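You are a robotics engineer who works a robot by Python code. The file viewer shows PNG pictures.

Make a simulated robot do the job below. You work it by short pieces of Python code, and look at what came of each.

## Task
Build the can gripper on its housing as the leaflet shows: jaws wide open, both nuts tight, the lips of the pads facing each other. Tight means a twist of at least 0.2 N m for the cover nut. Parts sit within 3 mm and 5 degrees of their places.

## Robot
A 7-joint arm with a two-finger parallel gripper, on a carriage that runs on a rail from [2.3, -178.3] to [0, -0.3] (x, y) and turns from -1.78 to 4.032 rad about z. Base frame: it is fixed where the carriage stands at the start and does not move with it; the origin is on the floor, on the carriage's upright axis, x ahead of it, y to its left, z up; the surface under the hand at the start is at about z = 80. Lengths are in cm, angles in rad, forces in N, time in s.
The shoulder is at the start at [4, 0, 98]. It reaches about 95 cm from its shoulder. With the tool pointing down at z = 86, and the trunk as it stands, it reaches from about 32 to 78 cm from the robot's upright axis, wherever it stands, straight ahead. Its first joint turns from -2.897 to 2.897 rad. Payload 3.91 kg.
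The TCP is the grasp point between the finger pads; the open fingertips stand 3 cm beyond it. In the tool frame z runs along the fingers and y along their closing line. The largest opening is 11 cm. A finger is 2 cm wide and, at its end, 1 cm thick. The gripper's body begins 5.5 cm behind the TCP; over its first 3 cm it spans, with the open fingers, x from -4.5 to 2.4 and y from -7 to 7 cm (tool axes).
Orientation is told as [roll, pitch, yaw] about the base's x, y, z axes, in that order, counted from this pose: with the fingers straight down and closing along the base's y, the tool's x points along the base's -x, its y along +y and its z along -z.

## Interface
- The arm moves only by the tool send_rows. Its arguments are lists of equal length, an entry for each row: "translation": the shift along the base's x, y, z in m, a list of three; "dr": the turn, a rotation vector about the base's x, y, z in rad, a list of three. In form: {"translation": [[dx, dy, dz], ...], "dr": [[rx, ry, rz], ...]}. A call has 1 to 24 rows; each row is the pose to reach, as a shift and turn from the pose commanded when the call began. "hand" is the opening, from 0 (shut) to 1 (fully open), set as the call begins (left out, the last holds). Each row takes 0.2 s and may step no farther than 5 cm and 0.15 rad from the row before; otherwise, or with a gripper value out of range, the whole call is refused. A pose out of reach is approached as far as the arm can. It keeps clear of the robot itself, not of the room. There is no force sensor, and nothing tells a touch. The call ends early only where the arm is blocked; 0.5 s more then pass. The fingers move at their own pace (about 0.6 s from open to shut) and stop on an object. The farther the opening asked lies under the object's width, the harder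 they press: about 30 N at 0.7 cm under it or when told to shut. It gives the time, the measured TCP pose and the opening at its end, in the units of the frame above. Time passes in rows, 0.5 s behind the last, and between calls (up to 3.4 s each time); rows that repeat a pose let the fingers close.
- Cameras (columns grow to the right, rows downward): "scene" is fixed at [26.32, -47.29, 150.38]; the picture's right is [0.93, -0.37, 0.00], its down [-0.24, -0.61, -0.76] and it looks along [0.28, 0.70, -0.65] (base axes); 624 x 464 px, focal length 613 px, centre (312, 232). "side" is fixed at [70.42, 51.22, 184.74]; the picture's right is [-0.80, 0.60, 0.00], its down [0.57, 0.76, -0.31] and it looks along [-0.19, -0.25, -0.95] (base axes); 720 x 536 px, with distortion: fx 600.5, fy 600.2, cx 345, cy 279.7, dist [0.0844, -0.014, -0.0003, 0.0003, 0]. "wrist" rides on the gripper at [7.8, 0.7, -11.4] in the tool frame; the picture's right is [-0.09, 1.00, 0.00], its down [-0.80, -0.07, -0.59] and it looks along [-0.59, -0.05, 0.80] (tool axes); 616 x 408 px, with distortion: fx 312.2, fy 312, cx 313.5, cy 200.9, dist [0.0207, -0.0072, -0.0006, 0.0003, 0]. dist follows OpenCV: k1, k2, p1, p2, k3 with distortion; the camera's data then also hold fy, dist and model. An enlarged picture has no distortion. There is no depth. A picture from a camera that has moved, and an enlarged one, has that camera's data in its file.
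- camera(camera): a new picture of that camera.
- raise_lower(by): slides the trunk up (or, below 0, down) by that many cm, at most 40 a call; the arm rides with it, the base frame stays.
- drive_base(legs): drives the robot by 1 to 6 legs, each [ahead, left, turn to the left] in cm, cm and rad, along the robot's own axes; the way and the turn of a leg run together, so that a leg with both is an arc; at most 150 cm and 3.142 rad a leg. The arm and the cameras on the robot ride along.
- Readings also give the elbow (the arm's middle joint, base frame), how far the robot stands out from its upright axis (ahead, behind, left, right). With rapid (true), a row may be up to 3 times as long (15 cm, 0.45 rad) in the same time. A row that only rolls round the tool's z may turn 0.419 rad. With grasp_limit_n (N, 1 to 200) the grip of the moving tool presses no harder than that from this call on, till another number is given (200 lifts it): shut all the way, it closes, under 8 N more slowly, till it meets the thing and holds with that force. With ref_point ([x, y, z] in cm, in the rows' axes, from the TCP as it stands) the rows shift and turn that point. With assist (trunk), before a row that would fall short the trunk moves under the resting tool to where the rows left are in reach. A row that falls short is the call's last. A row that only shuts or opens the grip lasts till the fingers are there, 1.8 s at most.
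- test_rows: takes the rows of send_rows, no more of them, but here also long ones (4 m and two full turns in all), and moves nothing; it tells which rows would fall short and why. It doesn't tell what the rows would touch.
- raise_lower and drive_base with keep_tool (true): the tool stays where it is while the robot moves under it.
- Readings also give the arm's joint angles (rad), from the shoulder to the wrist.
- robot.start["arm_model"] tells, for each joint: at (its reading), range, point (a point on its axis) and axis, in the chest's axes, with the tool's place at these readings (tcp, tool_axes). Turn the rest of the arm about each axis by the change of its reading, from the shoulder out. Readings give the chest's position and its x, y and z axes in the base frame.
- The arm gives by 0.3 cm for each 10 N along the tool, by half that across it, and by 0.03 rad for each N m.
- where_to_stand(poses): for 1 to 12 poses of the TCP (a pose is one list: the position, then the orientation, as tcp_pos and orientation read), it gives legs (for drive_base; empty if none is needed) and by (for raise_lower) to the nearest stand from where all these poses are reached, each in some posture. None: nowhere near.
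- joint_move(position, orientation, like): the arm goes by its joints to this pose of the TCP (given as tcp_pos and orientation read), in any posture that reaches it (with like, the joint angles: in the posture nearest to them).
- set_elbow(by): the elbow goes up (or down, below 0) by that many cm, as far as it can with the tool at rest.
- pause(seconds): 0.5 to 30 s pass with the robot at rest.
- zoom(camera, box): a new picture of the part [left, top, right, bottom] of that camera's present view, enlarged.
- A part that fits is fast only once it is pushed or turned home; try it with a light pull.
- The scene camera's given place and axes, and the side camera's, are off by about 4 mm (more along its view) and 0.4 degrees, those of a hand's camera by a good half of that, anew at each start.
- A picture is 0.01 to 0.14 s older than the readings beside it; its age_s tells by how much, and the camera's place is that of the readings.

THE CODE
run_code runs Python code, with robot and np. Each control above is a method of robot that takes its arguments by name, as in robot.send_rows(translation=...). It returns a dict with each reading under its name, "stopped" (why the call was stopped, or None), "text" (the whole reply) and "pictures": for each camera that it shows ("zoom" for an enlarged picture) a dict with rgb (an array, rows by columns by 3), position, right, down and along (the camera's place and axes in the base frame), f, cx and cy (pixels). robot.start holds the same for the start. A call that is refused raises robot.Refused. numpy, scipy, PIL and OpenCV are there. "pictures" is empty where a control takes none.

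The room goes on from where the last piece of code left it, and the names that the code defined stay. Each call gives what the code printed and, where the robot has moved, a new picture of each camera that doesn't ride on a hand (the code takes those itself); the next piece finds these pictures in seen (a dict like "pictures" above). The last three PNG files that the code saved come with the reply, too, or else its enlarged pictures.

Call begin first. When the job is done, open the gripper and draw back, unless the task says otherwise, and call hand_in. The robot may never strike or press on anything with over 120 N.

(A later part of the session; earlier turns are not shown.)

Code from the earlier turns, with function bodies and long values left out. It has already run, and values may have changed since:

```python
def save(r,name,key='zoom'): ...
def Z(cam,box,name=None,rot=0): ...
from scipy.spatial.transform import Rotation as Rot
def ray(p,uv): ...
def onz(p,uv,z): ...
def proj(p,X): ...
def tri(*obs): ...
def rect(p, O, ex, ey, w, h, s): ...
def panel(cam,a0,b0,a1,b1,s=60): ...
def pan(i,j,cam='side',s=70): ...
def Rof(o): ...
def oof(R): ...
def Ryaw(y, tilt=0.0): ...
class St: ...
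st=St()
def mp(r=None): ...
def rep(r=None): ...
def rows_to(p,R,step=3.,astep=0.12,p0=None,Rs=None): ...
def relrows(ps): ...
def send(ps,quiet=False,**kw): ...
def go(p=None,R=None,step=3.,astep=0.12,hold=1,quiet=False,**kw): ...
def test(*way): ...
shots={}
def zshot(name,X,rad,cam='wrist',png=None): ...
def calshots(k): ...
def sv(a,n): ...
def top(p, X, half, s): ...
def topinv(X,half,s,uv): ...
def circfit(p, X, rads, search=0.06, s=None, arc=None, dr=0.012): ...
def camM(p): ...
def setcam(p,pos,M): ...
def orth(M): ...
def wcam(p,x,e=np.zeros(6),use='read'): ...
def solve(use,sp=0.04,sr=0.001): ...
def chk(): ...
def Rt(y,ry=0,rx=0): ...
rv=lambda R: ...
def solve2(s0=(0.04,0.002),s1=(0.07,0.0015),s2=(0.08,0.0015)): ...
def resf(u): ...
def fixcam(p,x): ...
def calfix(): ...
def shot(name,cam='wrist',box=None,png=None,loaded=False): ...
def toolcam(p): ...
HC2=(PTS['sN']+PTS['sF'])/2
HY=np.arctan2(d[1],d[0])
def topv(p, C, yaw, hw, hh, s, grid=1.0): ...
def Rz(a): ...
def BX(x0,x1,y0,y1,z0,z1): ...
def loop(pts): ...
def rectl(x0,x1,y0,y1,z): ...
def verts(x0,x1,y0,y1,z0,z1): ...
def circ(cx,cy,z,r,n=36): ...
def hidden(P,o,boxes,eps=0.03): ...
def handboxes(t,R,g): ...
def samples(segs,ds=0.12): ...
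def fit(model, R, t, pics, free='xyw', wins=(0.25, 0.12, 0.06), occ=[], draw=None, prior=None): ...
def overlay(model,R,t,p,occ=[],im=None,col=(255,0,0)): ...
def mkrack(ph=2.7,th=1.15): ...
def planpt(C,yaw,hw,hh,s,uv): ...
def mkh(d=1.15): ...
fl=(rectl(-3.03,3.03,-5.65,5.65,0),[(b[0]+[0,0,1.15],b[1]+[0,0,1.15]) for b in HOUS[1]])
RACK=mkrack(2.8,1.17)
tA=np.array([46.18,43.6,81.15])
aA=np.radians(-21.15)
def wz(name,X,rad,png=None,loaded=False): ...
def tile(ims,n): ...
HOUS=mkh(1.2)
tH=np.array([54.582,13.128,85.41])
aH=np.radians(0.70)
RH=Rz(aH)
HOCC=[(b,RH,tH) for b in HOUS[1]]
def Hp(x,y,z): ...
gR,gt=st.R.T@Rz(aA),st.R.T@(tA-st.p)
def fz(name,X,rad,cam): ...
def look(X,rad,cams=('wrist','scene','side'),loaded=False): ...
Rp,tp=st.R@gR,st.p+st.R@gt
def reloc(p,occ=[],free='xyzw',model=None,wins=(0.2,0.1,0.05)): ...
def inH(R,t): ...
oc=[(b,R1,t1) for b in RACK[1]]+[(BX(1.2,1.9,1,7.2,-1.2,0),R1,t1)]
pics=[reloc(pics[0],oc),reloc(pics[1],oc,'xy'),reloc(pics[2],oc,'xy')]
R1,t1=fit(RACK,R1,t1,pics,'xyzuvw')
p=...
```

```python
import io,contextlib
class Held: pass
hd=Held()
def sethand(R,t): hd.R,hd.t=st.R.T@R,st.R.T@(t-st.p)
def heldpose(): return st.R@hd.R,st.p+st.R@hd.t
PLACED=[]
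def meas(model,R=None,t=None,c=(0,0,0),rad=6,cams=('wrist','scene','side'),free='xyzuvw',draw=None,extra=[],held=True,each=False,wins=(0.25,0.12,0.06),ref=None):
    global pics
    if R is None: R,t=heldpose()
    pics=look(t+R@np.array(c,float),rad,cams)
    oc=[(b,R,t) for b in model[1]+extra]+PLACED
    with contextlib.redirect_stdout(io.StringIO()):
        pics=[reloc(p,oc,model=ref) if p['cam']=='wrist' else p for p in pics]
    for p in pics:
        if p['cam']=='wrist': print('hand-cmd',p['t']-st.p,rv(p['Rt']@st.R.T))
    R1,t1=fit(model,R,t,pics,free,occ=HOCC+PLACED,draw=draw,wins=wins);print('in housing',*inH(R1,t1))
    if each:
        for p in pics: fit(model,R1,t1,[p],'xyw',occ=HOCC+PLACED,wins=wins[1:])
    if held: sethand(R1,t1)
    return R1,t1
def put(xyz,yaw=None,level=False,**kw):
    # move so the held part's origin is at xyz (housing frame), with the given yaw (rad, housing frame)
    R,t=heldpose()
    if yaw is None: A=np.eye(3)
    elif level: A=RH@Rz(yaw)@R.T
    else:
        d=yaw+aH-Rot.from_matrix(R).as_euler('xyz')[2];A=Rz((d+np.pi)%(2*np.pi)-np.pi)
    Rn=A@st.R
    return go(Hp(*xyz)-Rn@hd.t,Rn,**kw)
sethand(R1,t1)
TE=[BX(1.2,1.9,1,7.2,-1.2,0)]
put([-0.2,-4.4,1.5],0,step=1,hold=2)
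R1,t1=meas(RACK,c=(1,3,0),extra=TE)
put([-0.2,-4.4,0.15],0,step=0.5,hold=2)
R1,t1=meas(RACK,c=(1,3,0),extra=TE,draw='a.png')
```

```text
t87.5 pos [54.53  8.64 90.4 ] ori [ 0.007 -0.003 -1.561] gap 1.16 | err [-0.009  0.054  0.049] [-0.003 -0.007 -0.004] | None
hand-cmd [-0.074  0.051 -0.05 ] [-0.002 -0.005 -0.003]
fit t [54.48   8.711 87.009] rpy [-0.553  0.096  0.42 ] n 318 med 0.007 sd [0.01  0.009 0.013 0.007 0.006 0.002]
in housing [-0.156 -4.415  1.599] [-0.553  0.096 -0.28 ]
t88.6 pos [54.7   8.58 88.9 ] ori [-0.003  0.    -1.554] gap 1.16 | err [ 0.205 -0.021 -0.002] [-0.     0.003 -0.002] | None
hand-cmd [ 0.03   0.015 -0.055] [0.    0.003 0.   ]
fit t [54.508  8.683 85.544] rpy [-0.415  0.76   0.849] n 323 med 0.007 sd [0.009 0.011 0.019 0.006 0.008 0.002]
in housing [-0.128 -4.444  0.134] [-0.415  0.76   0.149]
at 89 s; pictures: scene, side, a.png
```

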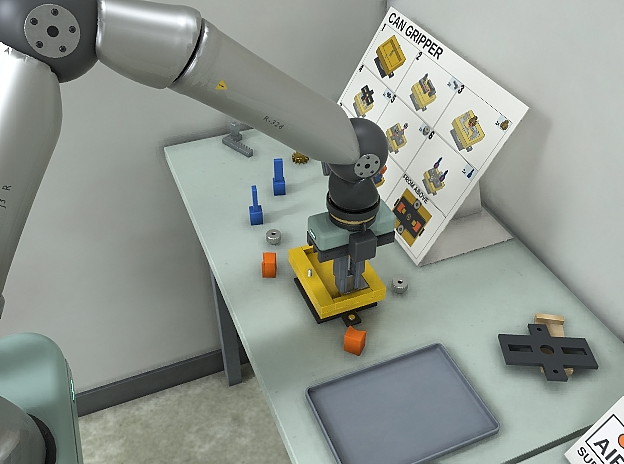

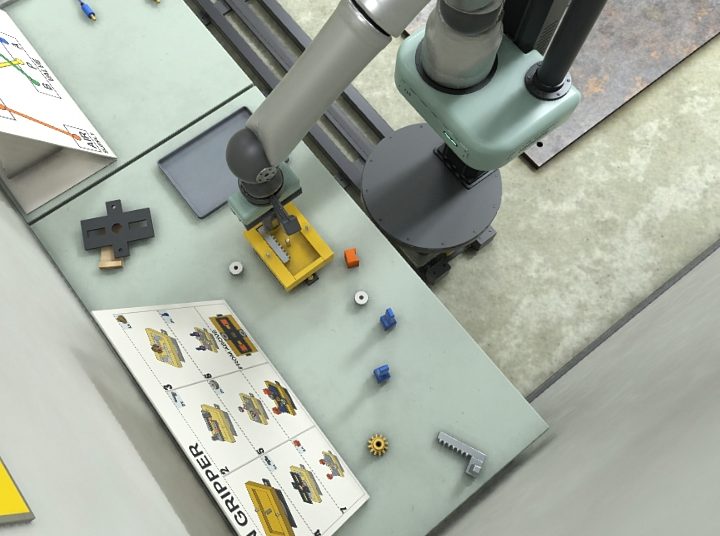

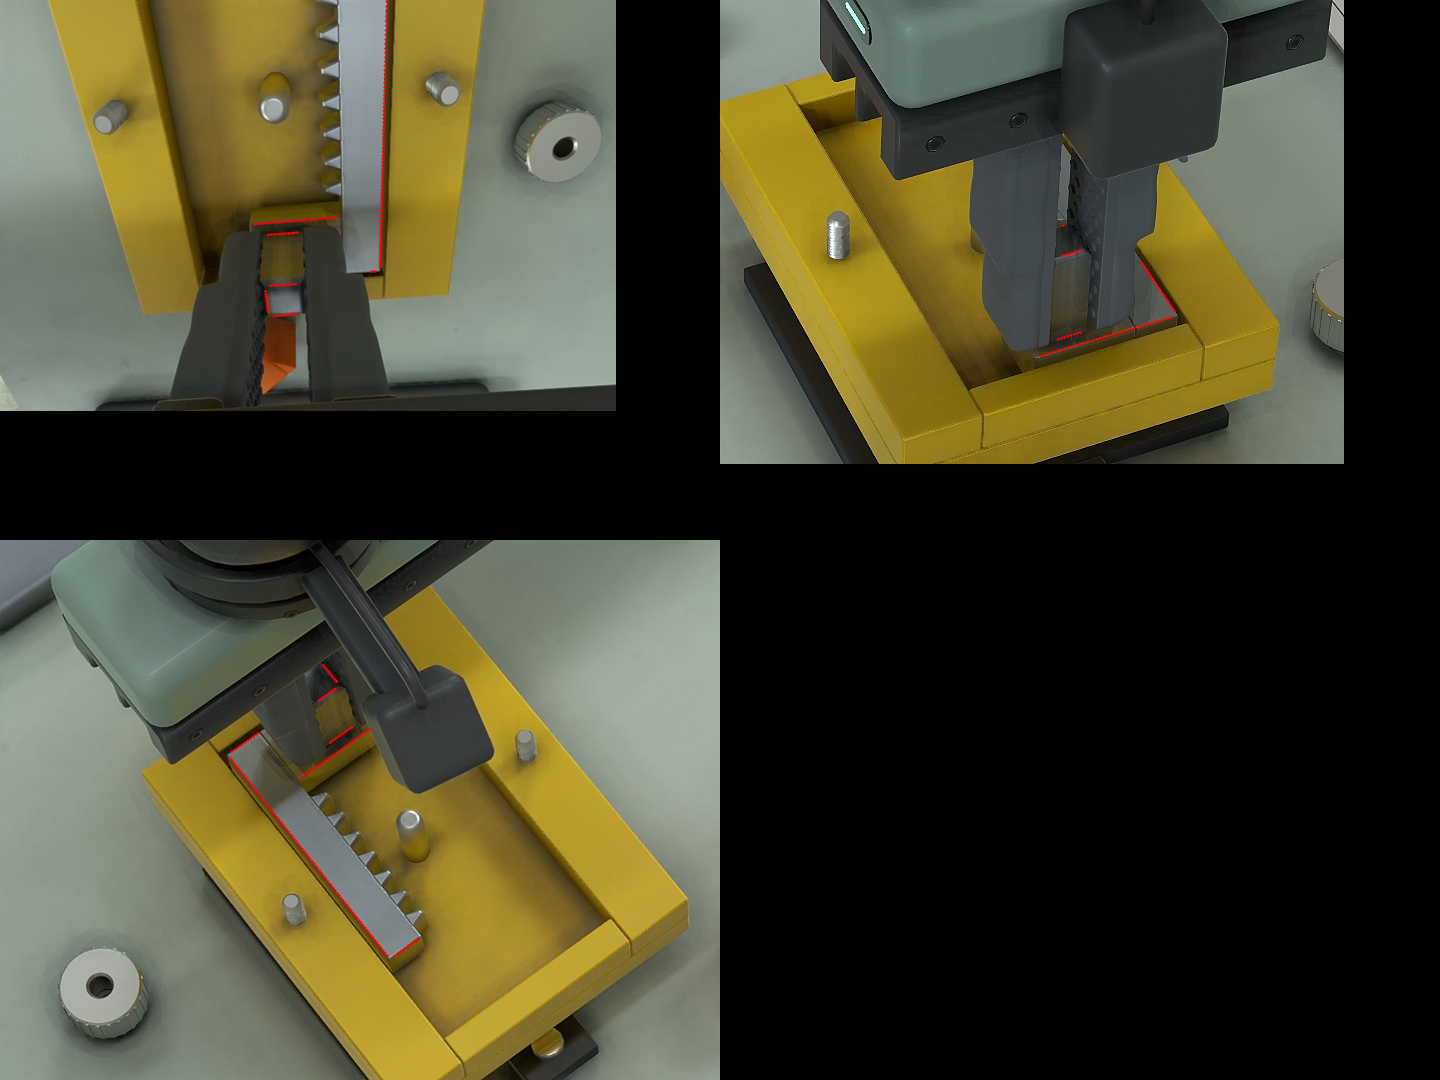

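```python
put([0.03,-4.63,0.03],0,step=0.15,hold=2)
R1,t1=meas(RACK,c=(1,3,0),extra=TE,free='xyzw')
put([0.03,-4.63,-0.05],0,step=0.15,hold=1)
R1,t1=meas(RACK,c=(1,3,0),extra=TE,free='xyzw')
go(hand=0.2,hold=4)
go(st.p+[0,0,5],step=1.5,hold=2)
R1,t1=meas(RACK,R1,t1,c=(1,3,0),extra=TE,free='xyzw',held=False,each=True)
sv(tile([topv(p,tH,aH,7,4,60,grid=0) for p in (pics[0],pics[2])],1),'a.png')
```

```text
t89.5 pos [54.7   8.39 88.84] ori [-0.003  0.002 -1.554] gap 1.16 | err [ 0.045 -0.026  0.042] [0.002 0.003 0.001] | None
hand-cmd [-0.033 -0.001 -0.023] [0.001 0.003 0.004]
fit t [54.61   8.452 85.411] rpy [-0.415  0.76   0.9  ] n 310 med 0.009 sd [0.01  0.009 0.015 0.003]
in housing [-0.029 -4.676  0.001] [-0.415  0.76   0.2  ]
t90.2 pos [54.75  8.46 88.79] ori [-0.003  0.    -1.554] gap 1.16 | err [ 0.036 -0.003  0.043] [-0.     0.003  0.004] | None
hand-cmd [-0.041  0.05  -0.017] [0.    0.003 0.006]
fit t [54.649  8.529 85.33 ] rpy [-0.415  0.76   0.858] n 307 med 0.014 sd [0.012 0.01  0.015 0.004]
in housing [ 0.011 -4.6   -0.08 ] [-0.415  0.76   0.158]
t91.6 pos [54.76  8.45 88.81] ori [-0.003  0.001 -1.563] gap 2.22 | err [ 0.046 -0.013  0.063] [ 0.001  0.003 -0.005] | None
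t92.9 pos [54.72  8.45 93.83] ori [-0.005  0.001 -1.563] gap 2.22 | err [ 0.006 -0.013  0.083] [ 0.001  0.005 -0.005] | None
hand-cmd [-0.053  0.043 -0.017] [ 0.001  0.005 -0.005]
fit t [54.656  8.57  85.383] rpy [-0.415  0.76   0.692] n 683 med 0.009 sd [0.005 0.006 0.011 0.002]
in housing [ 0.019 -4.559 -0.027] [-0.415  0.76  -0.008]
fit t [54.656  8.579 85.383] rpy [-0.415  0.76   0.679] n 224 med 0.007 sd [0.007 0.009 0.003]
fit t [54.649  8.544 85.383] rpy [-0.415  0.76   0.206] n 222 med 0.008 sd [0.01  0.019 0.004]
fit t [54.653  8.562 85.383] rpy [-0.415  0.76   0.902] n 238 med 0.008 sd [0.01  0.009 0.003]
at 93 s; pictures: scene, side, a.png
```

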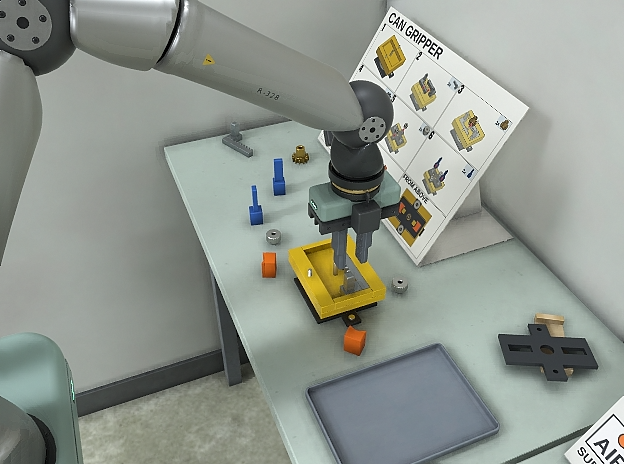

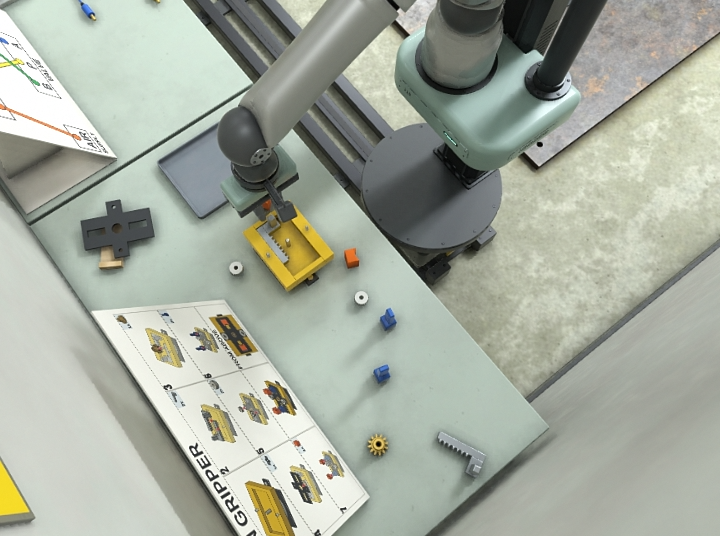

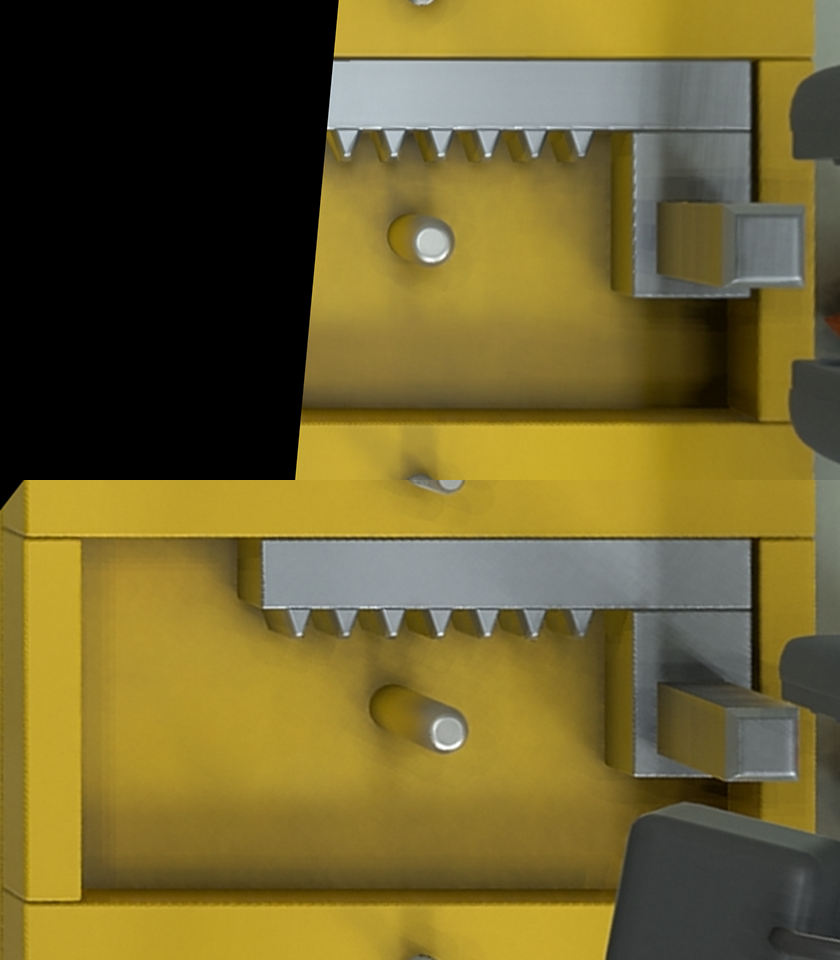

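```python
RA_,tA_=RH.copy(),Hp(0.02,-4.56,-0.02)
PLACED=[(b,RA_,tA_) for b in RACK[1]+TE]
aB=np.radians(-154.4);tB=np.array([49.8,61.575,81.17])-Rz(aB)@[2.985,-0.965,0]
RB,tB=fit(RACK,Rz(aB),tB,[shots['side_rB']],'xyw')
fit(RACK,RB,tB,[shots['scene_rB']],'xyw')
aB=Rot.from_matrix(RB).as_euler('xyz')[2]
yB=aB+1.5*np.pi;RgB=Ryaw(yB,np.radians(16));print(yB,RgB[:,2],RgB[:,0])
tip=tB+RB@[2.15,2.8,0];tip[2]=80.40;gB=tip-3*RgB[:,2];print(gB)
pre=gB-7*RgB[:,2]+[-0.5,-1,0]
test((st.p+[0,0,5],st.R),([50,25,100],Ryaw(0.2)),([48,45,100],Ryaw(yB)),(pre,RgB),(gB,RgB))
```

```text
fit t [52.884 62.008 81.17 ] rpy [   0.       0.    -154.325] n 242 med 0.006 sd [0.009 0.008 0.002]
fit t [52.923 62.042 81.17 ] rpy [   0.       0.    -154.082] n 214 med 0.007 sd [0.013 0.016 0.004]
2.018908915806988 [-0.119  0.248 -0.961] [ 0.416 -0.866 -0.276]
[52.518 57.807 83.284]
would fall short: row 3, 4, 5 (row 3: joint 6, 7 at its end (1 is at the shoulder); short by 5.6 cm and 1.257 rad; another posture of the arm reaches the last pose; with assist the robot looks for a place from which the rows are in reach)
at 93 s; pictures: scene, side
```

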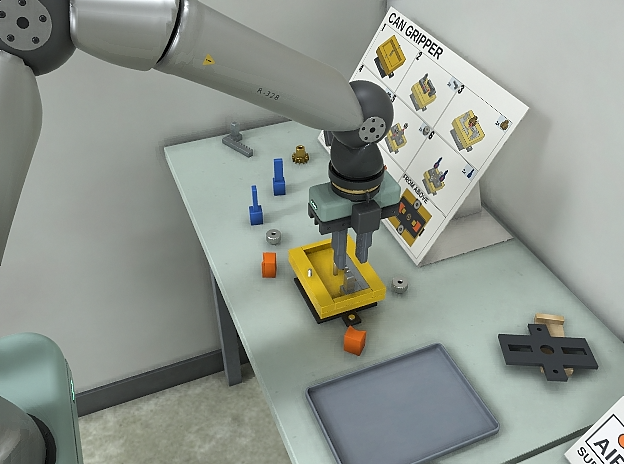

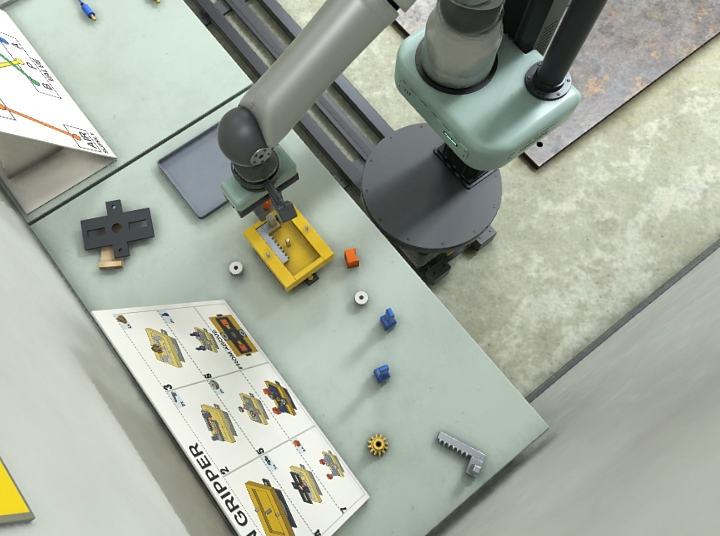

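```python
go(st.p+[0,0,5])
go([50,25,100],Ryaw(0.2))
go([48,45,98],Ryaw(yB),hand=0.32)
test((pre,RgB),(gB,RgB))
print(st.last['text'])
```

```text
t93.9 pos [54.68  8.46 98.91] ori [-0.002  0.002 -1.561] gap 2.22 | err [-0.034 -0.003  0.163] [ 0.002  0.002 -0.003] | None
t97.2 pos [50.1  25.05 99.96] ori [-0.005  0.     0.199] gap 2.22 | err [ 0.1   0.05 -0.04] [-0.005 -0.001 -0.001] | None
t100.8 pos [48.17 44.99 97.93] ori [0.002 0.004 2.021] gap 3.56 | err [ 0.17 -0.01 -0.07] [-0.004  0.     0.002] | None
every row is in reach
time_s: 100.8
tcp_pos: [48.17, 44.99, 97.93]
orientation: [0.002, 0.004, 2.021]
finger_gap: 3.56
joint angles: [-0.639, 0.716, 0.288, 1.141, -0.197, 1.312, -1.112]
elbow: [25.67, 17.48, 124.3]
joints allow a turn about the tool's z of: [4.538, -2.094]
trunk travel left (down, up): [-42.5, 16.5]
robot x, y, heading: [-0.3, -0.25, 0.0]
stands out: [54.2, 20.9, 50.6, 199.4]
chest position: [-0.04, 0.03, 97.93]
chest axes: [[1.0, 0.0, 0.0], [0.0, 1.0, 0.0], [0.0, 0.0, 1.0]]
at 101 s; pictures: scene, side
```

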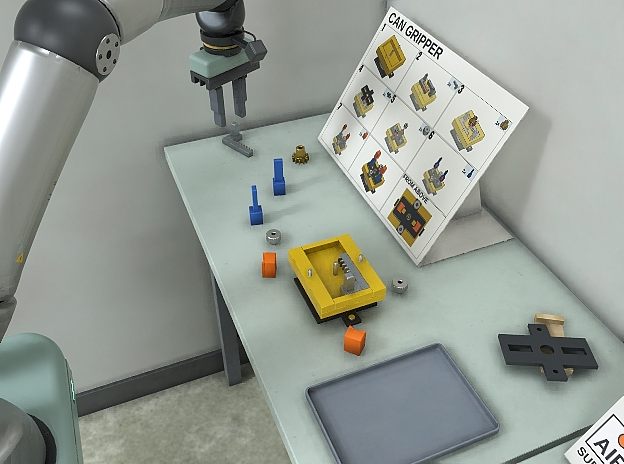

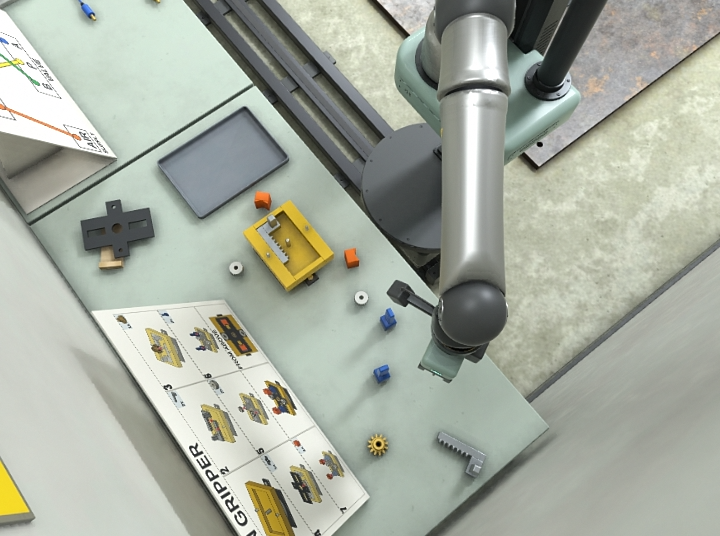

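```python
go(pre,RgB,step=2,hold=2)
go(gB-3*RgB[:,2],step=1.5,hold=2);print(st.last['joint angles'],st.last['elbow'],st.last['trunk travel left (down, up)'])
p=wz('g',tB+RB@[1.5,3,0],5);R1,t1=fit(RACK,RB,tB,[p],'xyw');a=overlay(RACK,R1,t1,p)
q=zshot('q',st.p+[0,0,4],14,'side');q2=zshot('q2',st.p+[0,0,3],12,'scene')
sv(tile([a,q['rgb'],q2['rgb']],2),'a.png')
```

```text
t102.7 pos [52.99 55.01 90.07] ori [ 0.001 -0.279  2.016] gap 3.56 | err [ 0.136 -0.059  0.057] [-0.001  0.001 -0.003] | None
t104.2 pos [52.92 57.12 86.13] ori [ 0.001 -0.279  2.016] gap 3.56 | err [ 0.044  0.058 -0.038] [-0.001  0.001 -0.003] | None
[-0.703, 1.234, 0.37, 0.499, -0.091, 1.33, -1.187] [31.41, 24.72, 107.19] [-42.5, 16.5]
fit t [52.84  61.992 81.17 ] rpy [   0.       0.    -154.482] n 184 med 0.005 sd [0.011 0.015 0.002]
at 104 s; pictures: scene, side, a.png
```

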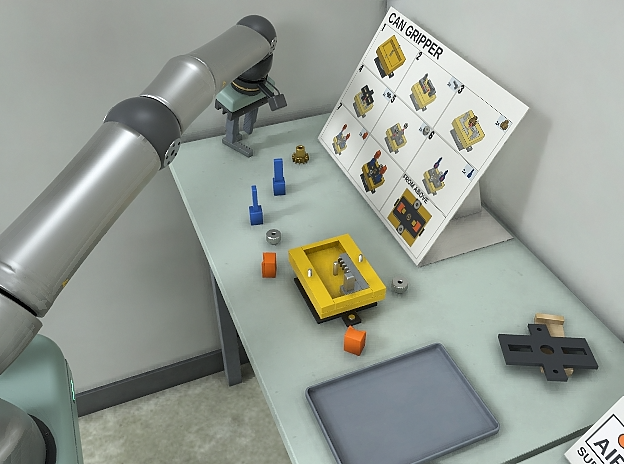

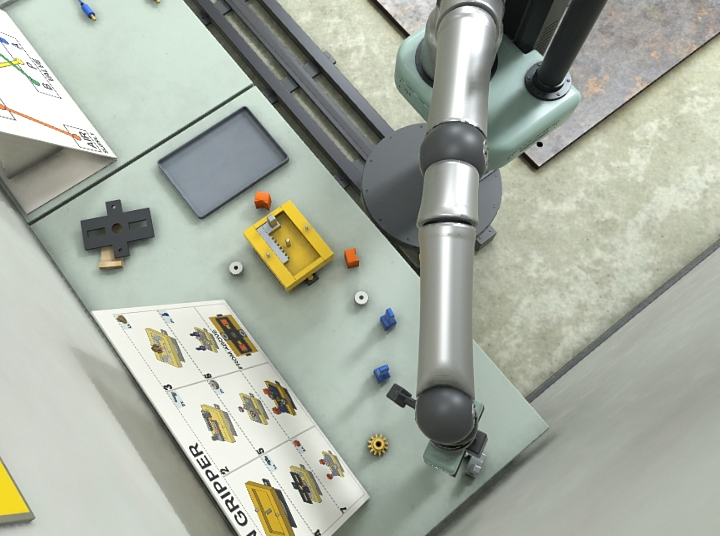

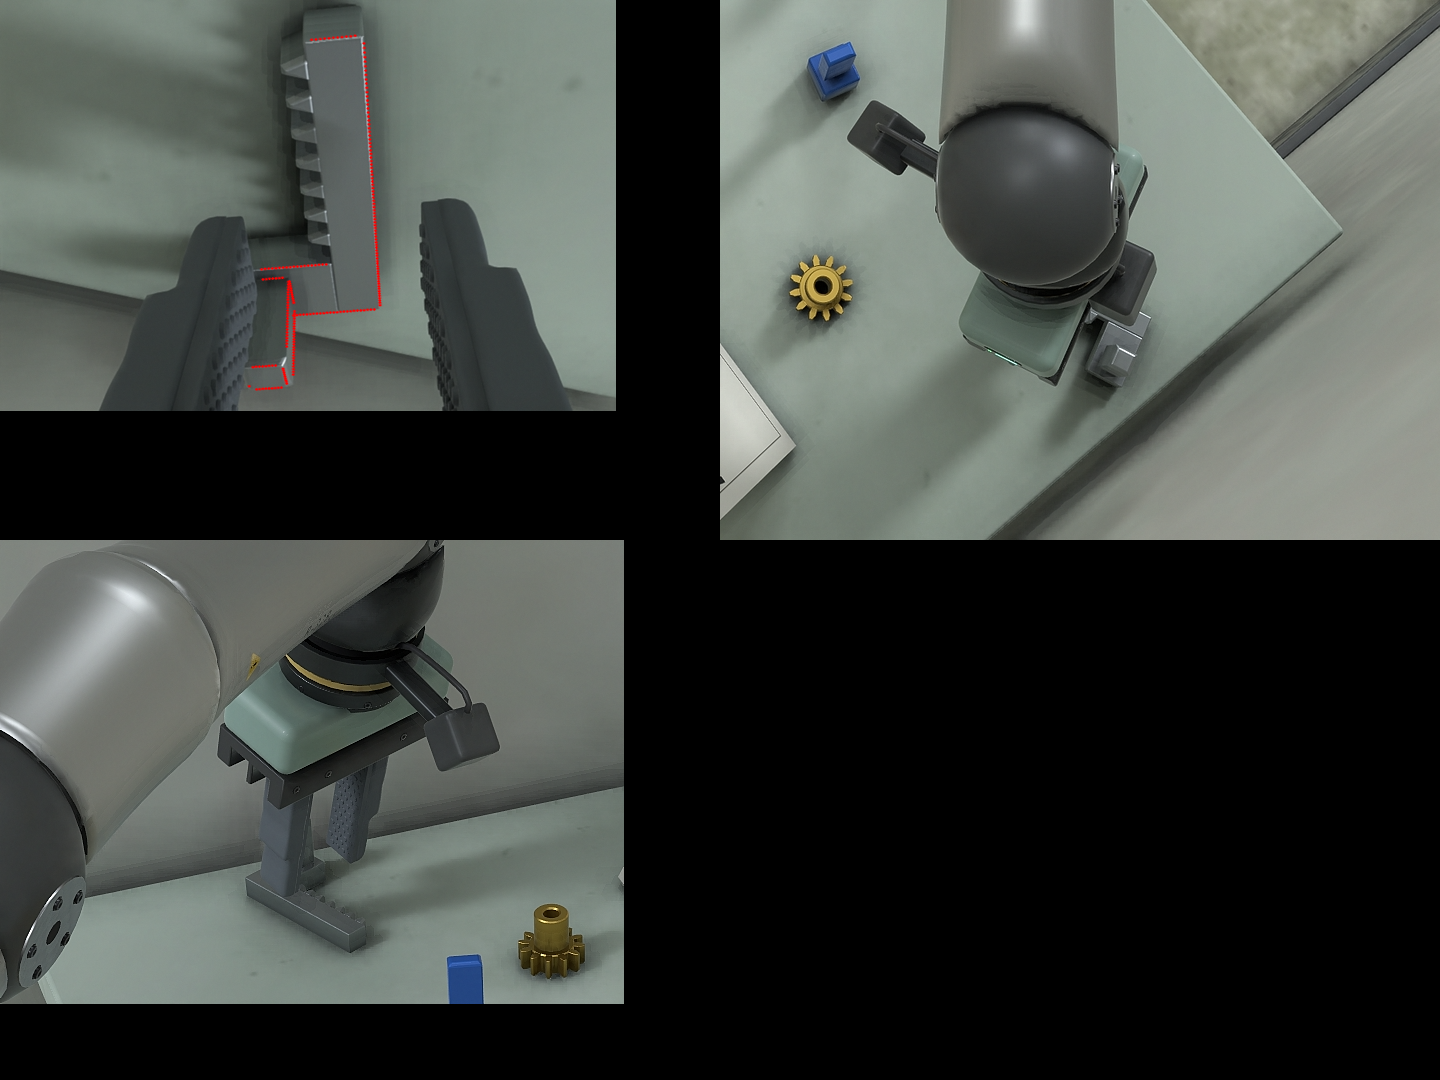

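```python
go(gB+[-0.03,-0.02,0],step=0.8,hold=2)
go(hand=0,hold=5)
sethand(RB,tB)
go(st.p+[0,0,1.0],step=0.4,hold=1)
p=wz('g',heldpose()[1]+RB@[1.5,3,0],5);R1,t1=fit(RACK,*heldpose(),[p],'xyzuvw',draw='a.png')
```

```text
t105.4 pos [52.52 57.84 83.37] ori [-0.001 -0.279  2.016] gap 3.56 | err [0.032 0.053 0.086] [ 0.    -0.001 -0.003] | None
t107.0 pos [52.52 57.84 83.38] ori [-0.001 -0.279  2.016] gap 1.68 | err [0.032 0.053 0.096] [ 0.    -0.001 -0.003] | None
t108.0 pos [52.52 57.79 84.21] ori [ 0.001 -0.277  2.016] gap 1.68 | err [ 0.032  0.003 -0.074] [-0.002 -0.    -0.003] | None
fit t [52.393 62.53  81.595] rpy [  -3.186   -2.648 -152.407] n 57 med 0.007 sd [0.221 0.35  0.292 0.048 0.05  0.021]
at 108 s; pictures: scene, side, a.png
```

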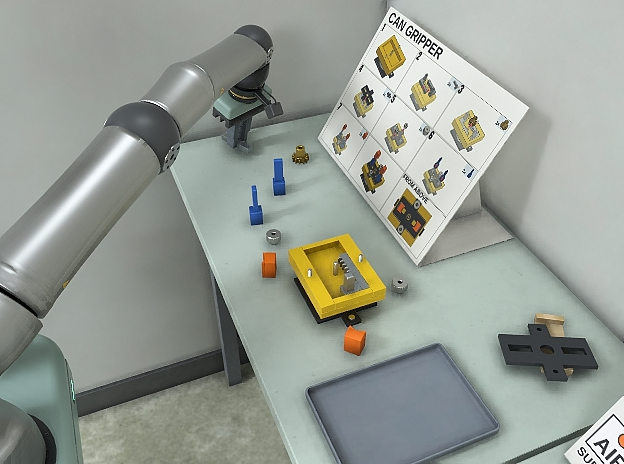

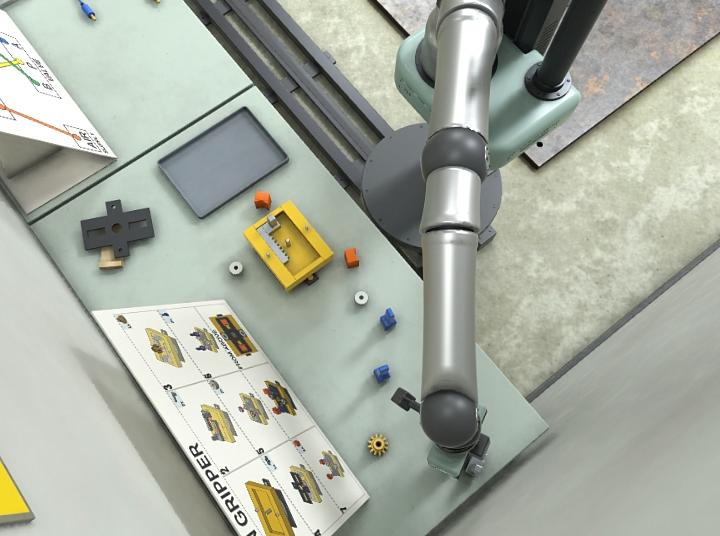

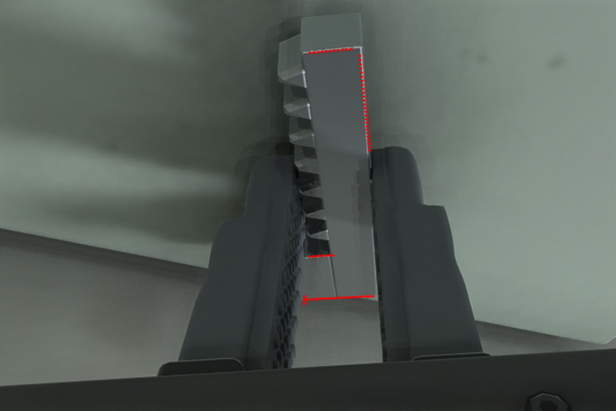

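```python
go(st.p+[-6,-6.5,0],step=1.5,hold=1)
Rp,tp=heldpose();pics=look(tp+Rp@[1,2.5,0],5.5)
R1,t1=fit(RACK,Rp,tp,pics,'xyzuvw');print(tp)
go(st.p+[0,0,-0.97],step=0.3,hold=2)
Rp,tp=heldpose();pics=look(tp+Rp@[1,2.5,0],5.5)
R1,t1=fit(RACK,Rp,tp,pics,'xyzuvw',draw='a.png');print(tp)
```

```text
t109.7 pos [46.53 51.29 84.46] ori [ 0.001 -0.279  2.016] gap 1.68 | err [0.042 0.003 0.176] [-0.001  0.001 -0.003] | None
fit t [46.874 55.383 82.236] rpy [  -0.083   -0.942 -154.669] n 170 med 0.011 sd [0.034 0.014 0.036 0.006 0.014 0.005]
[46.884 55.508 82.17 ]
t111.0 pos [46.58 51.27 83.39] ori [ 0.001 -0.277  2.016] gap 1.68 | err [ 0.092 -0.017  0.076] [-0.002 -0.    -0.003] | None
fit t [46.899 55.439 81.265] rpy [   0.707    0.052 -154.791] n 164 med 0.009 sd [0.022 0.011 0.025 0.004 0.01  0.004]
[46.884 55.508 81.2  ]
at 111 s; pictures: scene, side, a.png
```

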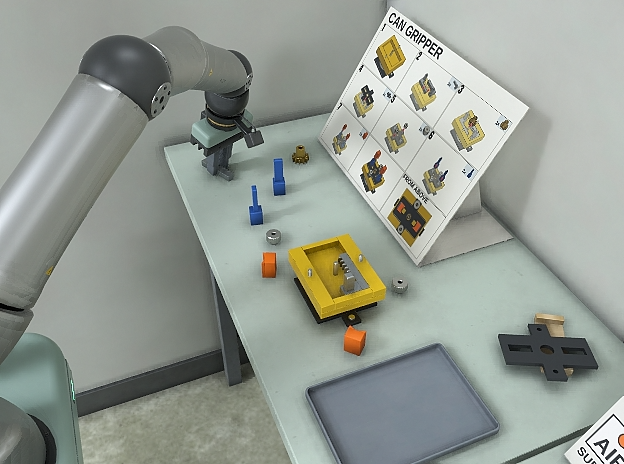

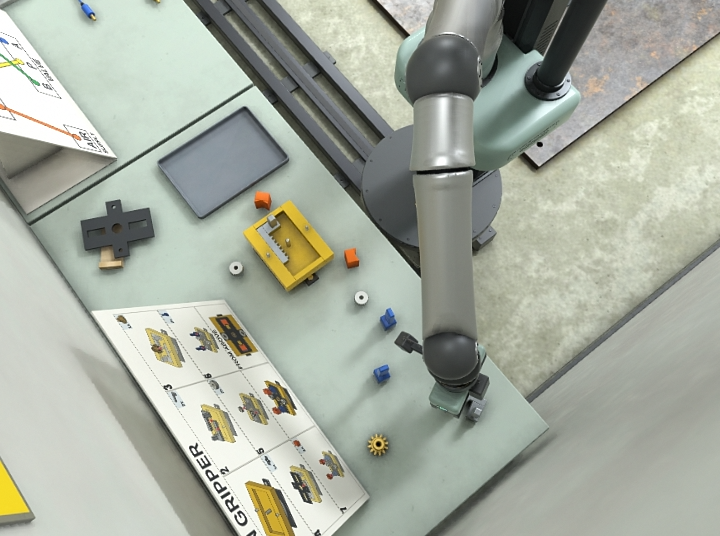

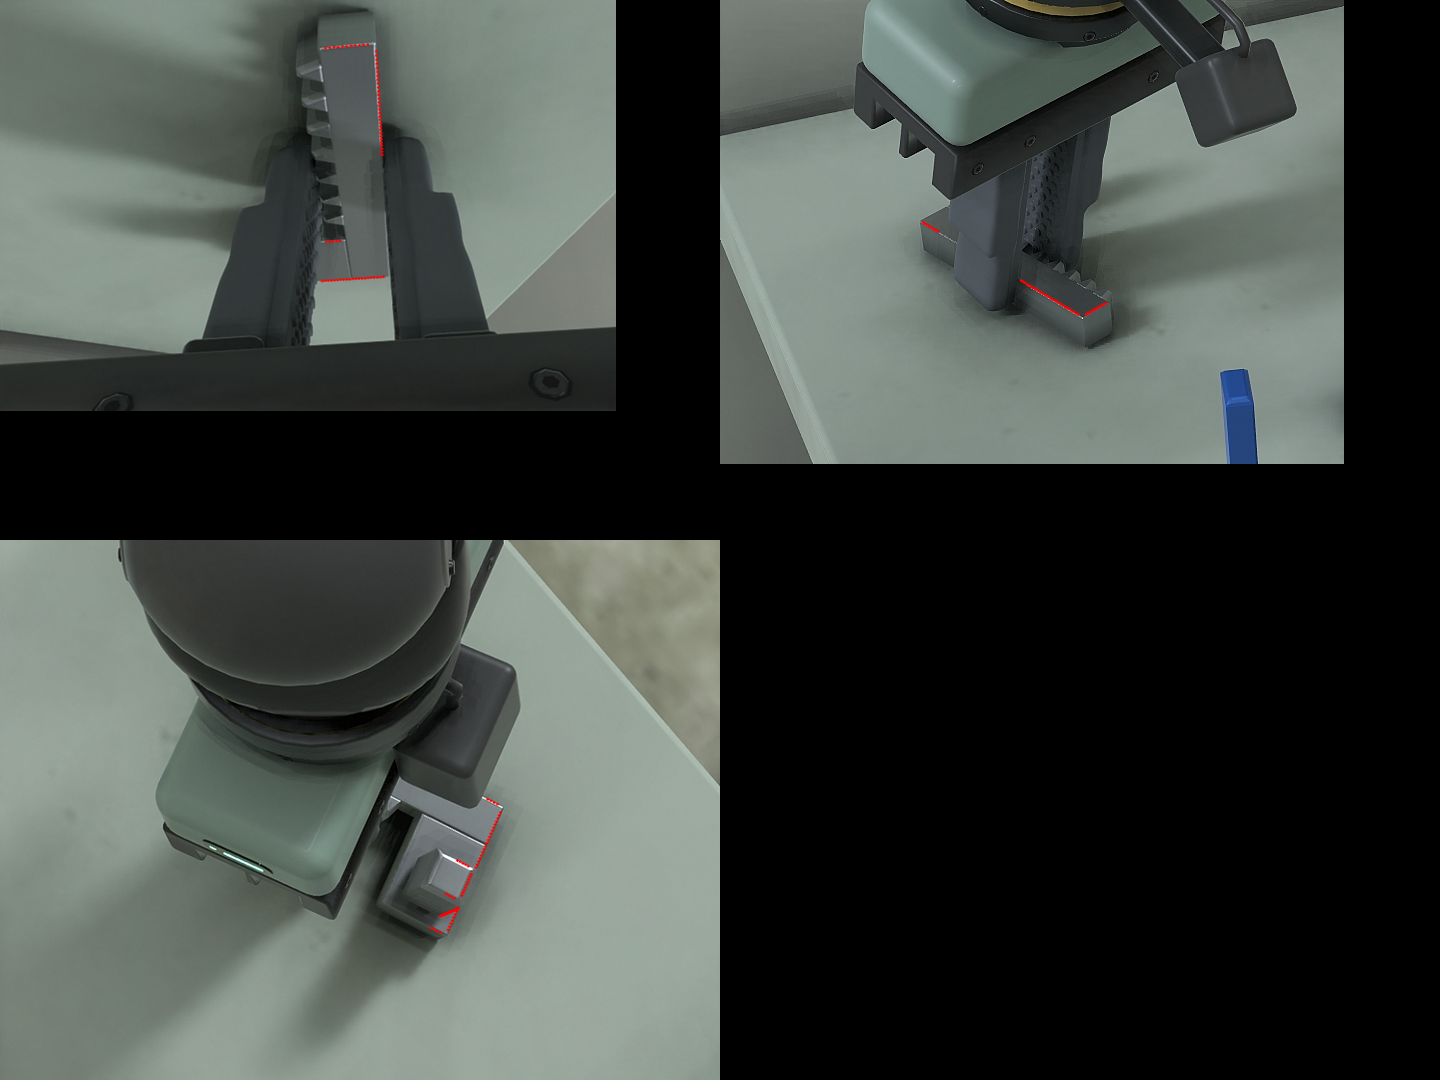

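```python
go(st.p+[0,0,-0.08],hold=1)
go(hand=0.3,hold=4)
go(st.p-7*st.R[:,2],step=1.5)
tB=np.array([46.9,55.44,81.17]);RB=Rz(np.radians(-154.7))
go([tB[0],tB[1],89.5],Ryaw(yB),hand=0.25,hold=2)
p=wz('g',tB+RB@[1.5,2.5,0],5);RB,tB=fit(RACK,RB,tB,[p],'xyw')
aB=Rot.from_matrix(RB).as_euler('xyz')[2]
go([tB[0],tB[1],84.5],Ryaw(aB+1.5*np.pi),step=1.2,hold=2)
p=wz('g',tB+RB@[1,1.5,0.5],4.5);R1,t1=fit(RACK,RB,tB,[p],'xyw',draw='a.png');print(p['t'])
```

```text
t111.5 pos [46.58 51.28 83.34] ori [-0.001 -0.279  2.016] gap 1.68 | err [ 0.092 -0.007  0.106] [ 0.    -0.001 -0.003] | None
t112.9 pos [46.52 51.34 83.32] ori [-0.001 -0.279  2.016] gap 3.3 | err [0.032 0.053 0.086] [ 0.    -0.001 -0.003] | None
t114.4 pos [47.32 49.58 89.97] ori [-0.001 -0.279  2.016] gap 3.3 | err [-0.004  0.031  0.007] [ 0.    -0.001 -0.003] | None
t115.6 pos [46.97 55.37 89.61] ori [-0.003  0.003  2.019] gap 2.81 | err [ 0.07 -0.07  0.11] [-0.001 -0.004  0.   ] | None
fit t [46.816 55.567 81.17 ] rpy [   0.      0.   -154.91] n 215 med 0.012 sd [0.011 0.012 0.003]
t117.1 pos [46.8  55.62 84.48] ori [-0.003 -0.002  2.009] gap 2.81 | err [-0.016  0.053 -0.02 ] [ 0.003 -0.002  0.   ] | None
fit t [46.837 55.581 81.17 ] rpy [   0.       0.    -154.897] n 193 med 0.009 sd [0.01  0.015 0.004]
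[46.785 55.609 84.5  ]
at 117 s; pictures: scene, side, a.png
```

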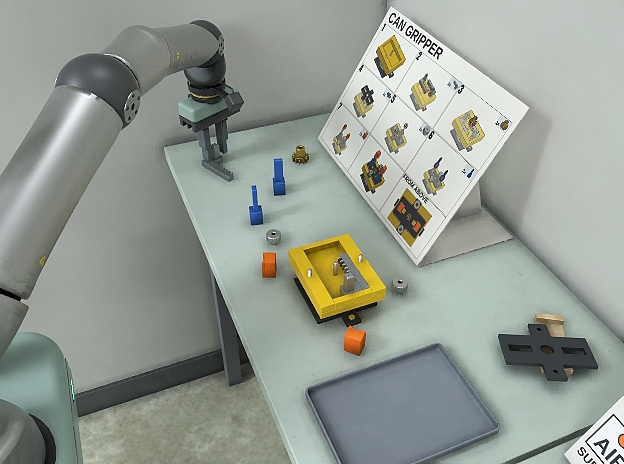

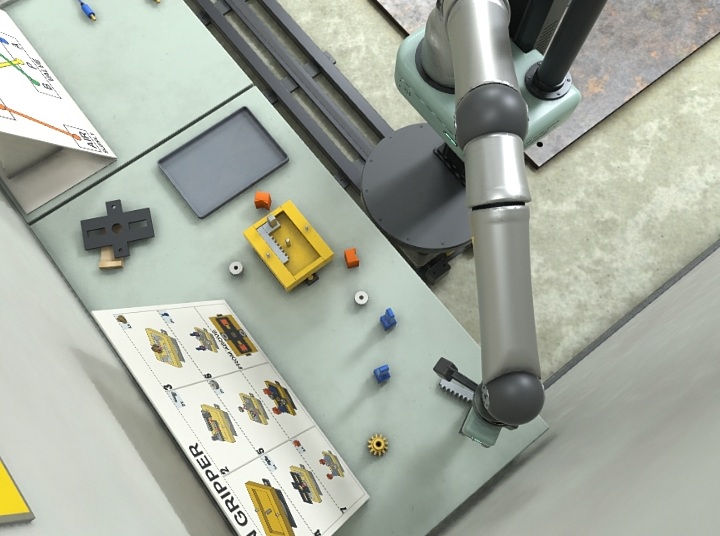

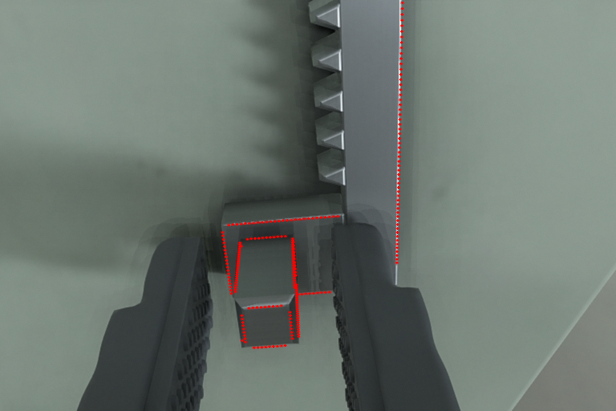

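```python
go(hand=0,hold=5);sethand(RB,tB)
go(st.p+[0,0,1.5],step=0.5,hold=0)
go([45.5,53,91],step=2,hold=0)
go([45,48,96],step=2,hold=0)
go(Hp(0.2,4.4,11),Ryaw(aH+np.pi/2),step=2.5)
put([0.2,4.4,2.0],np.pi,step=1.5,hold=2)
R1,t1=meas(RACK,c=(1,3,0),extra=TE,each=True,draw='a.png')
```

```text
t118.7 pos [46.8  55.62 84.48] ori [-0.001  0.     2.009] gap 1.13 | err [-0.016  0.053 -0.02 ] [ 0.    -0.001  0.   ] | None
t119.7 pos [47.06 55.52 86.06] ori [-0.003 -0.002  2.009] gap 1.13 | err [ 0.244 -0.047  0.06 ] [ 0.003 -0.002  0.   ] | None
t120.8 pos [45.62 53.07 91.13] ori [-0.003 -0.002  2.009] gap 1.13 | err [0.12 0.07 0.13] [ 0.003 -0.002  0.   ] | None
t121.9 pos [45.08 47.89 96.07] ori [-0.003 -0.002  2.009] gap 1.13 | err [ 0.08 -0.11  0.07] [ 0.003 -0.002  0.   ] | None
t125.0 pos [54.91 17.41 96.62] ori [0.003 0.003 1.585] gap 1.13 | err [ 0.182 -0.12   0.21 ] [-0.003  0.003  0.002] | None
t126.2 pos [54.86 17.68 90.71] ori [0.003 0.003 1.585] gap 1.13 | err [ 0.132  0.15  -0.03 ] [-0.003  0.003  0.002] | None
hand-cmd [0.066 0.089 0.003] [-0.003  0.003  0.004]
fit t [54.779 17.47  87.515] rpy [   0.004   -0.011 -178.635] n 249 med 0.009 sd [0.011 0.029 0.038 0.006 0.01  0.003]
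in housing [0.25  4.34  2.105] [   0.004   -0.011 -179.335]
fit t [54.779 17.505 87.515] rpy [   0.004   -0.011 -178.683] n 117 med 0.006 sd [0.011 0.021 0.003]
fit t [54.775 17.468 87.515] rpy [   0.004   -0.011 -178.44 ] n 130 med 0.008 sd [0.026 0.014 0.006]
Traceback (most recent call last):
  File "code32", line 7, in <module>
    R1,t1=meas(RACK,c=(1,3,0),extra=TE,each=True,draw='a.png')
          ~~~~^^^^^^^^^^^^^^^^^^^^^^^^^^^^^^^^^^^^^^^^^^^^^^^^
  File "code24", line 18, in meas
    for p in pics: fit(model,R1,t1,[p],'xyw',occ=HOCC+PLACED,wins=wins[1:])
                   ~~~^^^^^^^^^^^^^^^^^^^^^^^^^^^^^^^^^^^^^^^^^^^^^^^^^^^^^
  File "code20", line 47, in fit
    o=least_squares(res,np.zeros(len(idx)),loss='cauchy',f_scale=win/4);R,t=pose(o.x)
  File "code20", line 46, in res
    R1,t1=pose(x);return np.concatenate([((proj(p,P[I]@R1.T+t1)-m)*n).sum(1)/sc*w_ for p,I,m,n,sc,w_ in data])
                         ~~~~~~~~~~~~~~^^^^^^^^^^^^^^^^^^^^^^^^^^^^^^^^^^^^^^^^^^^^^^^^^^^^^^^^^^^^^^^^^^^^^^^
ValueError: need at least one array to concatenate
at 126 s; pictures: scene, side, a.png
```

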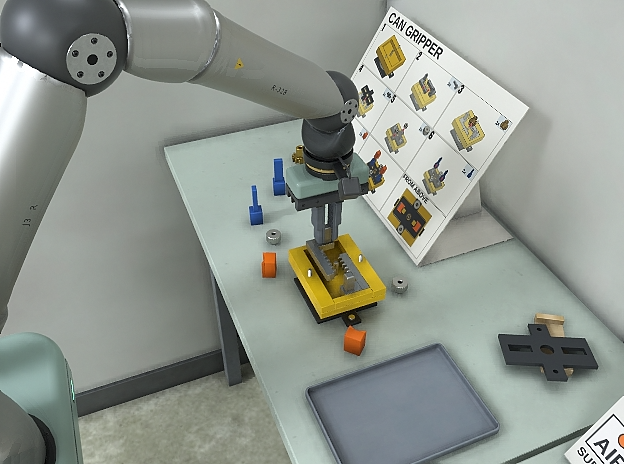

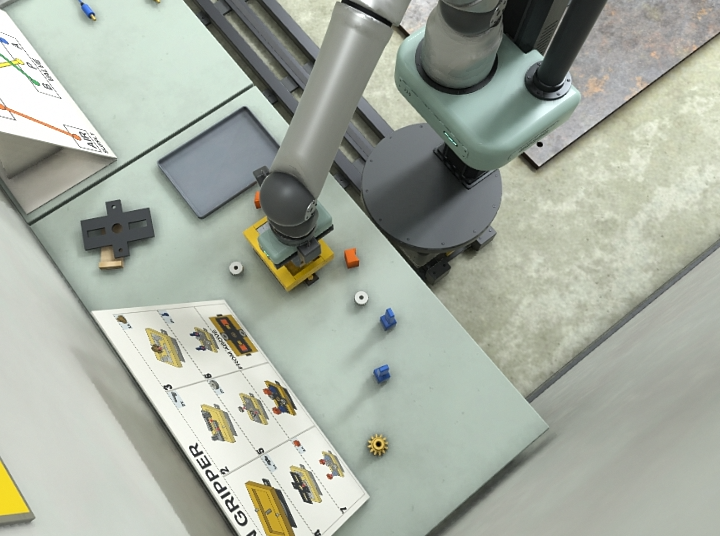

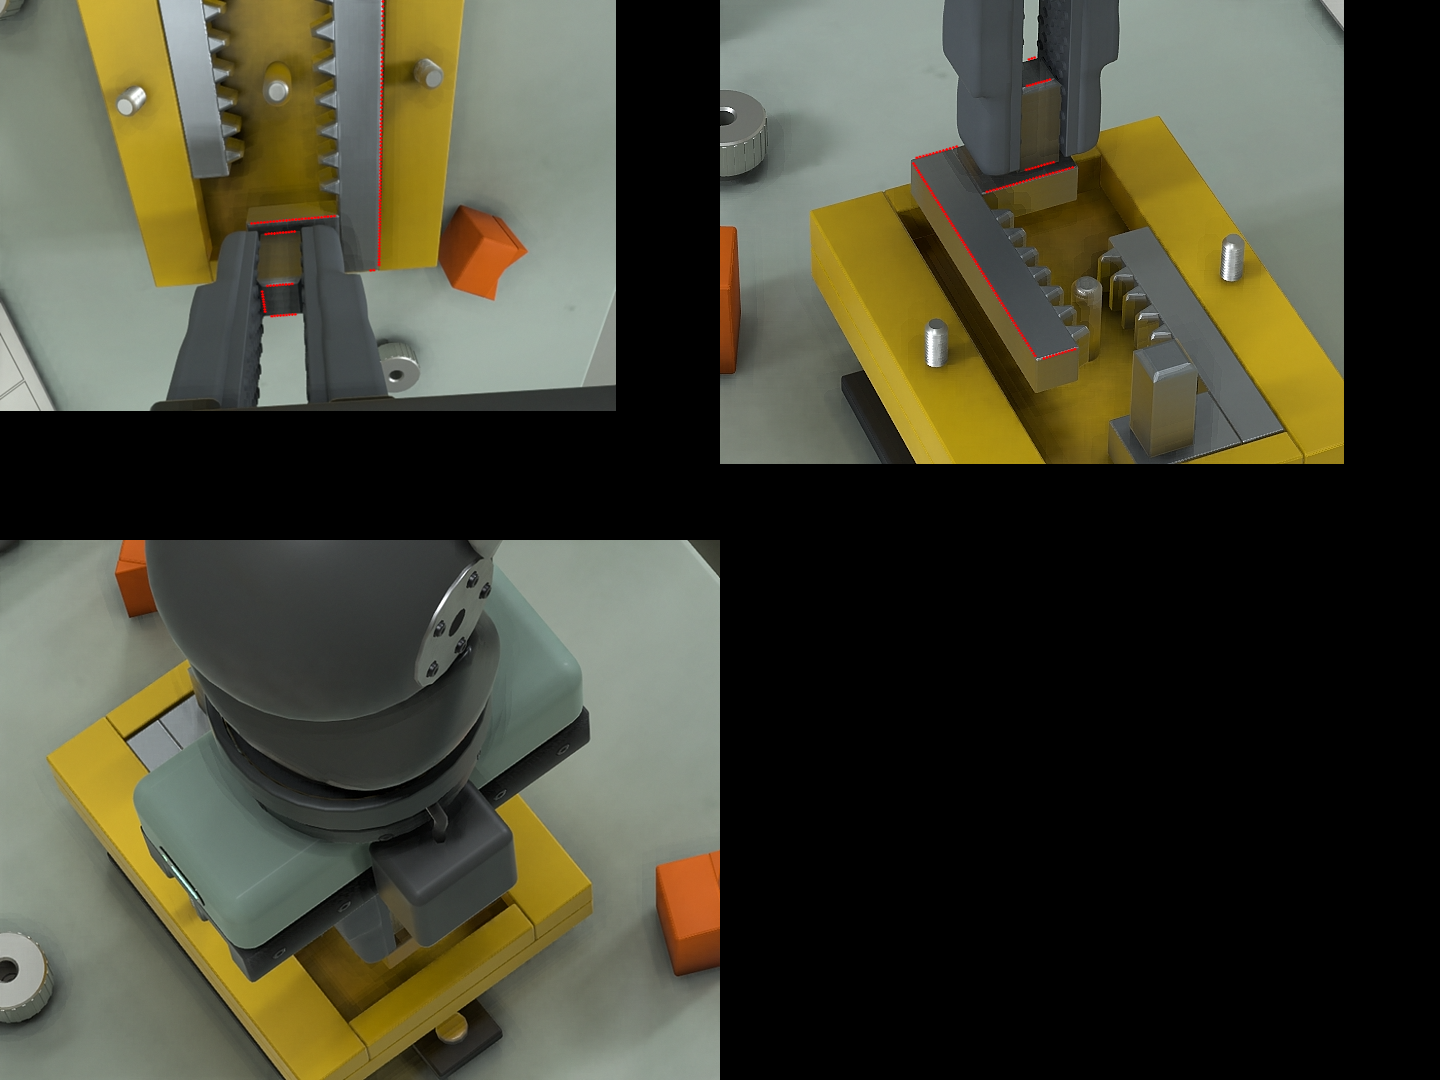

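```python
R1,t1=meas(RACK,c=(1,3,0),extra=TE,cams=('wrist','scene'),free='xyw')
put([0.2,4.38,0.12],np.pi,step=0.5,hold=2)
R1,t1=meas(RACK,c=(1,3,0),extra=TE,cams=('wrist','scene'),free='xyzw',held=False)
R1,t1=meas(RACK,c=(1,3,0),extra=TE,cams=('wrist','scene'),free='xyw')
put([-0.03,4.6,0.02],np.pi,step=0.15,hold=2)
R1,t1=meas(RACK,c=(1,3,0),extra=TE,cams=('wrist','scene'),free='xyzw',held=False,draw='a.png')
```

```text
hand-cmd [0.067 0.089 0.005] [-0.003  0.003  0.004]
fit t [54.766 17.564 87.41 ] rpy [   0.       0.    -178.644] n 246 med 0.009 sd [0.011 0.011 0.003]
in housing [0.239 4.433 2.   ] [   0.       0.    -179.344]
t127.5 pos [54.76 17.39 88.91] ori [0.001 0.    1.575] gap 1.13 | err [ 0.07  -0.087  0.05 ] [-0.     0.001  0.003] | None
hand-cmd [0.013 0.062 0.052] [-0.001  0.001  0.007]
fit t [54.68  17.458 85.606] rpy [   0.       0.    -179.211] n 254 med 0.007 sd [0.008 0.021 0.018 0.002]
in housing [0.151 4.329 0.196] [   0.       0.    -179.911]
hand-cmd [0.013 0.062 0.052] [-0.001  0.001  0.007]
fit t [54.677 17.524 85.53 ] rpy [   0.       0.    -179.046] n 255 med 0.017 sd [0.016 0.012 0.004]
in housing [0.149 4.395 0.12 ] [   0.       0.    -179.746]
t128.4 pos [54.56 17.76 88.79] ori [0.003 0.003 1.567] gap 1.13 | err [0.051 0.08  0.03 ] [-0.003  0.003 -0.   ] | None
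hand-cmd [0.064 0.117 0.018] [-0.003  0.002  0.003]
fit t [54.512 17.837 85.287] rpy [   0.       0.    -179.585] n 229 med 0.008 sd [0.011 0.018 0.02  0.003]
in housing [-0.012  4.71  -0.123] [  0.      0.    179.715]
at 128 s; pictures: scene, side, a.png
```

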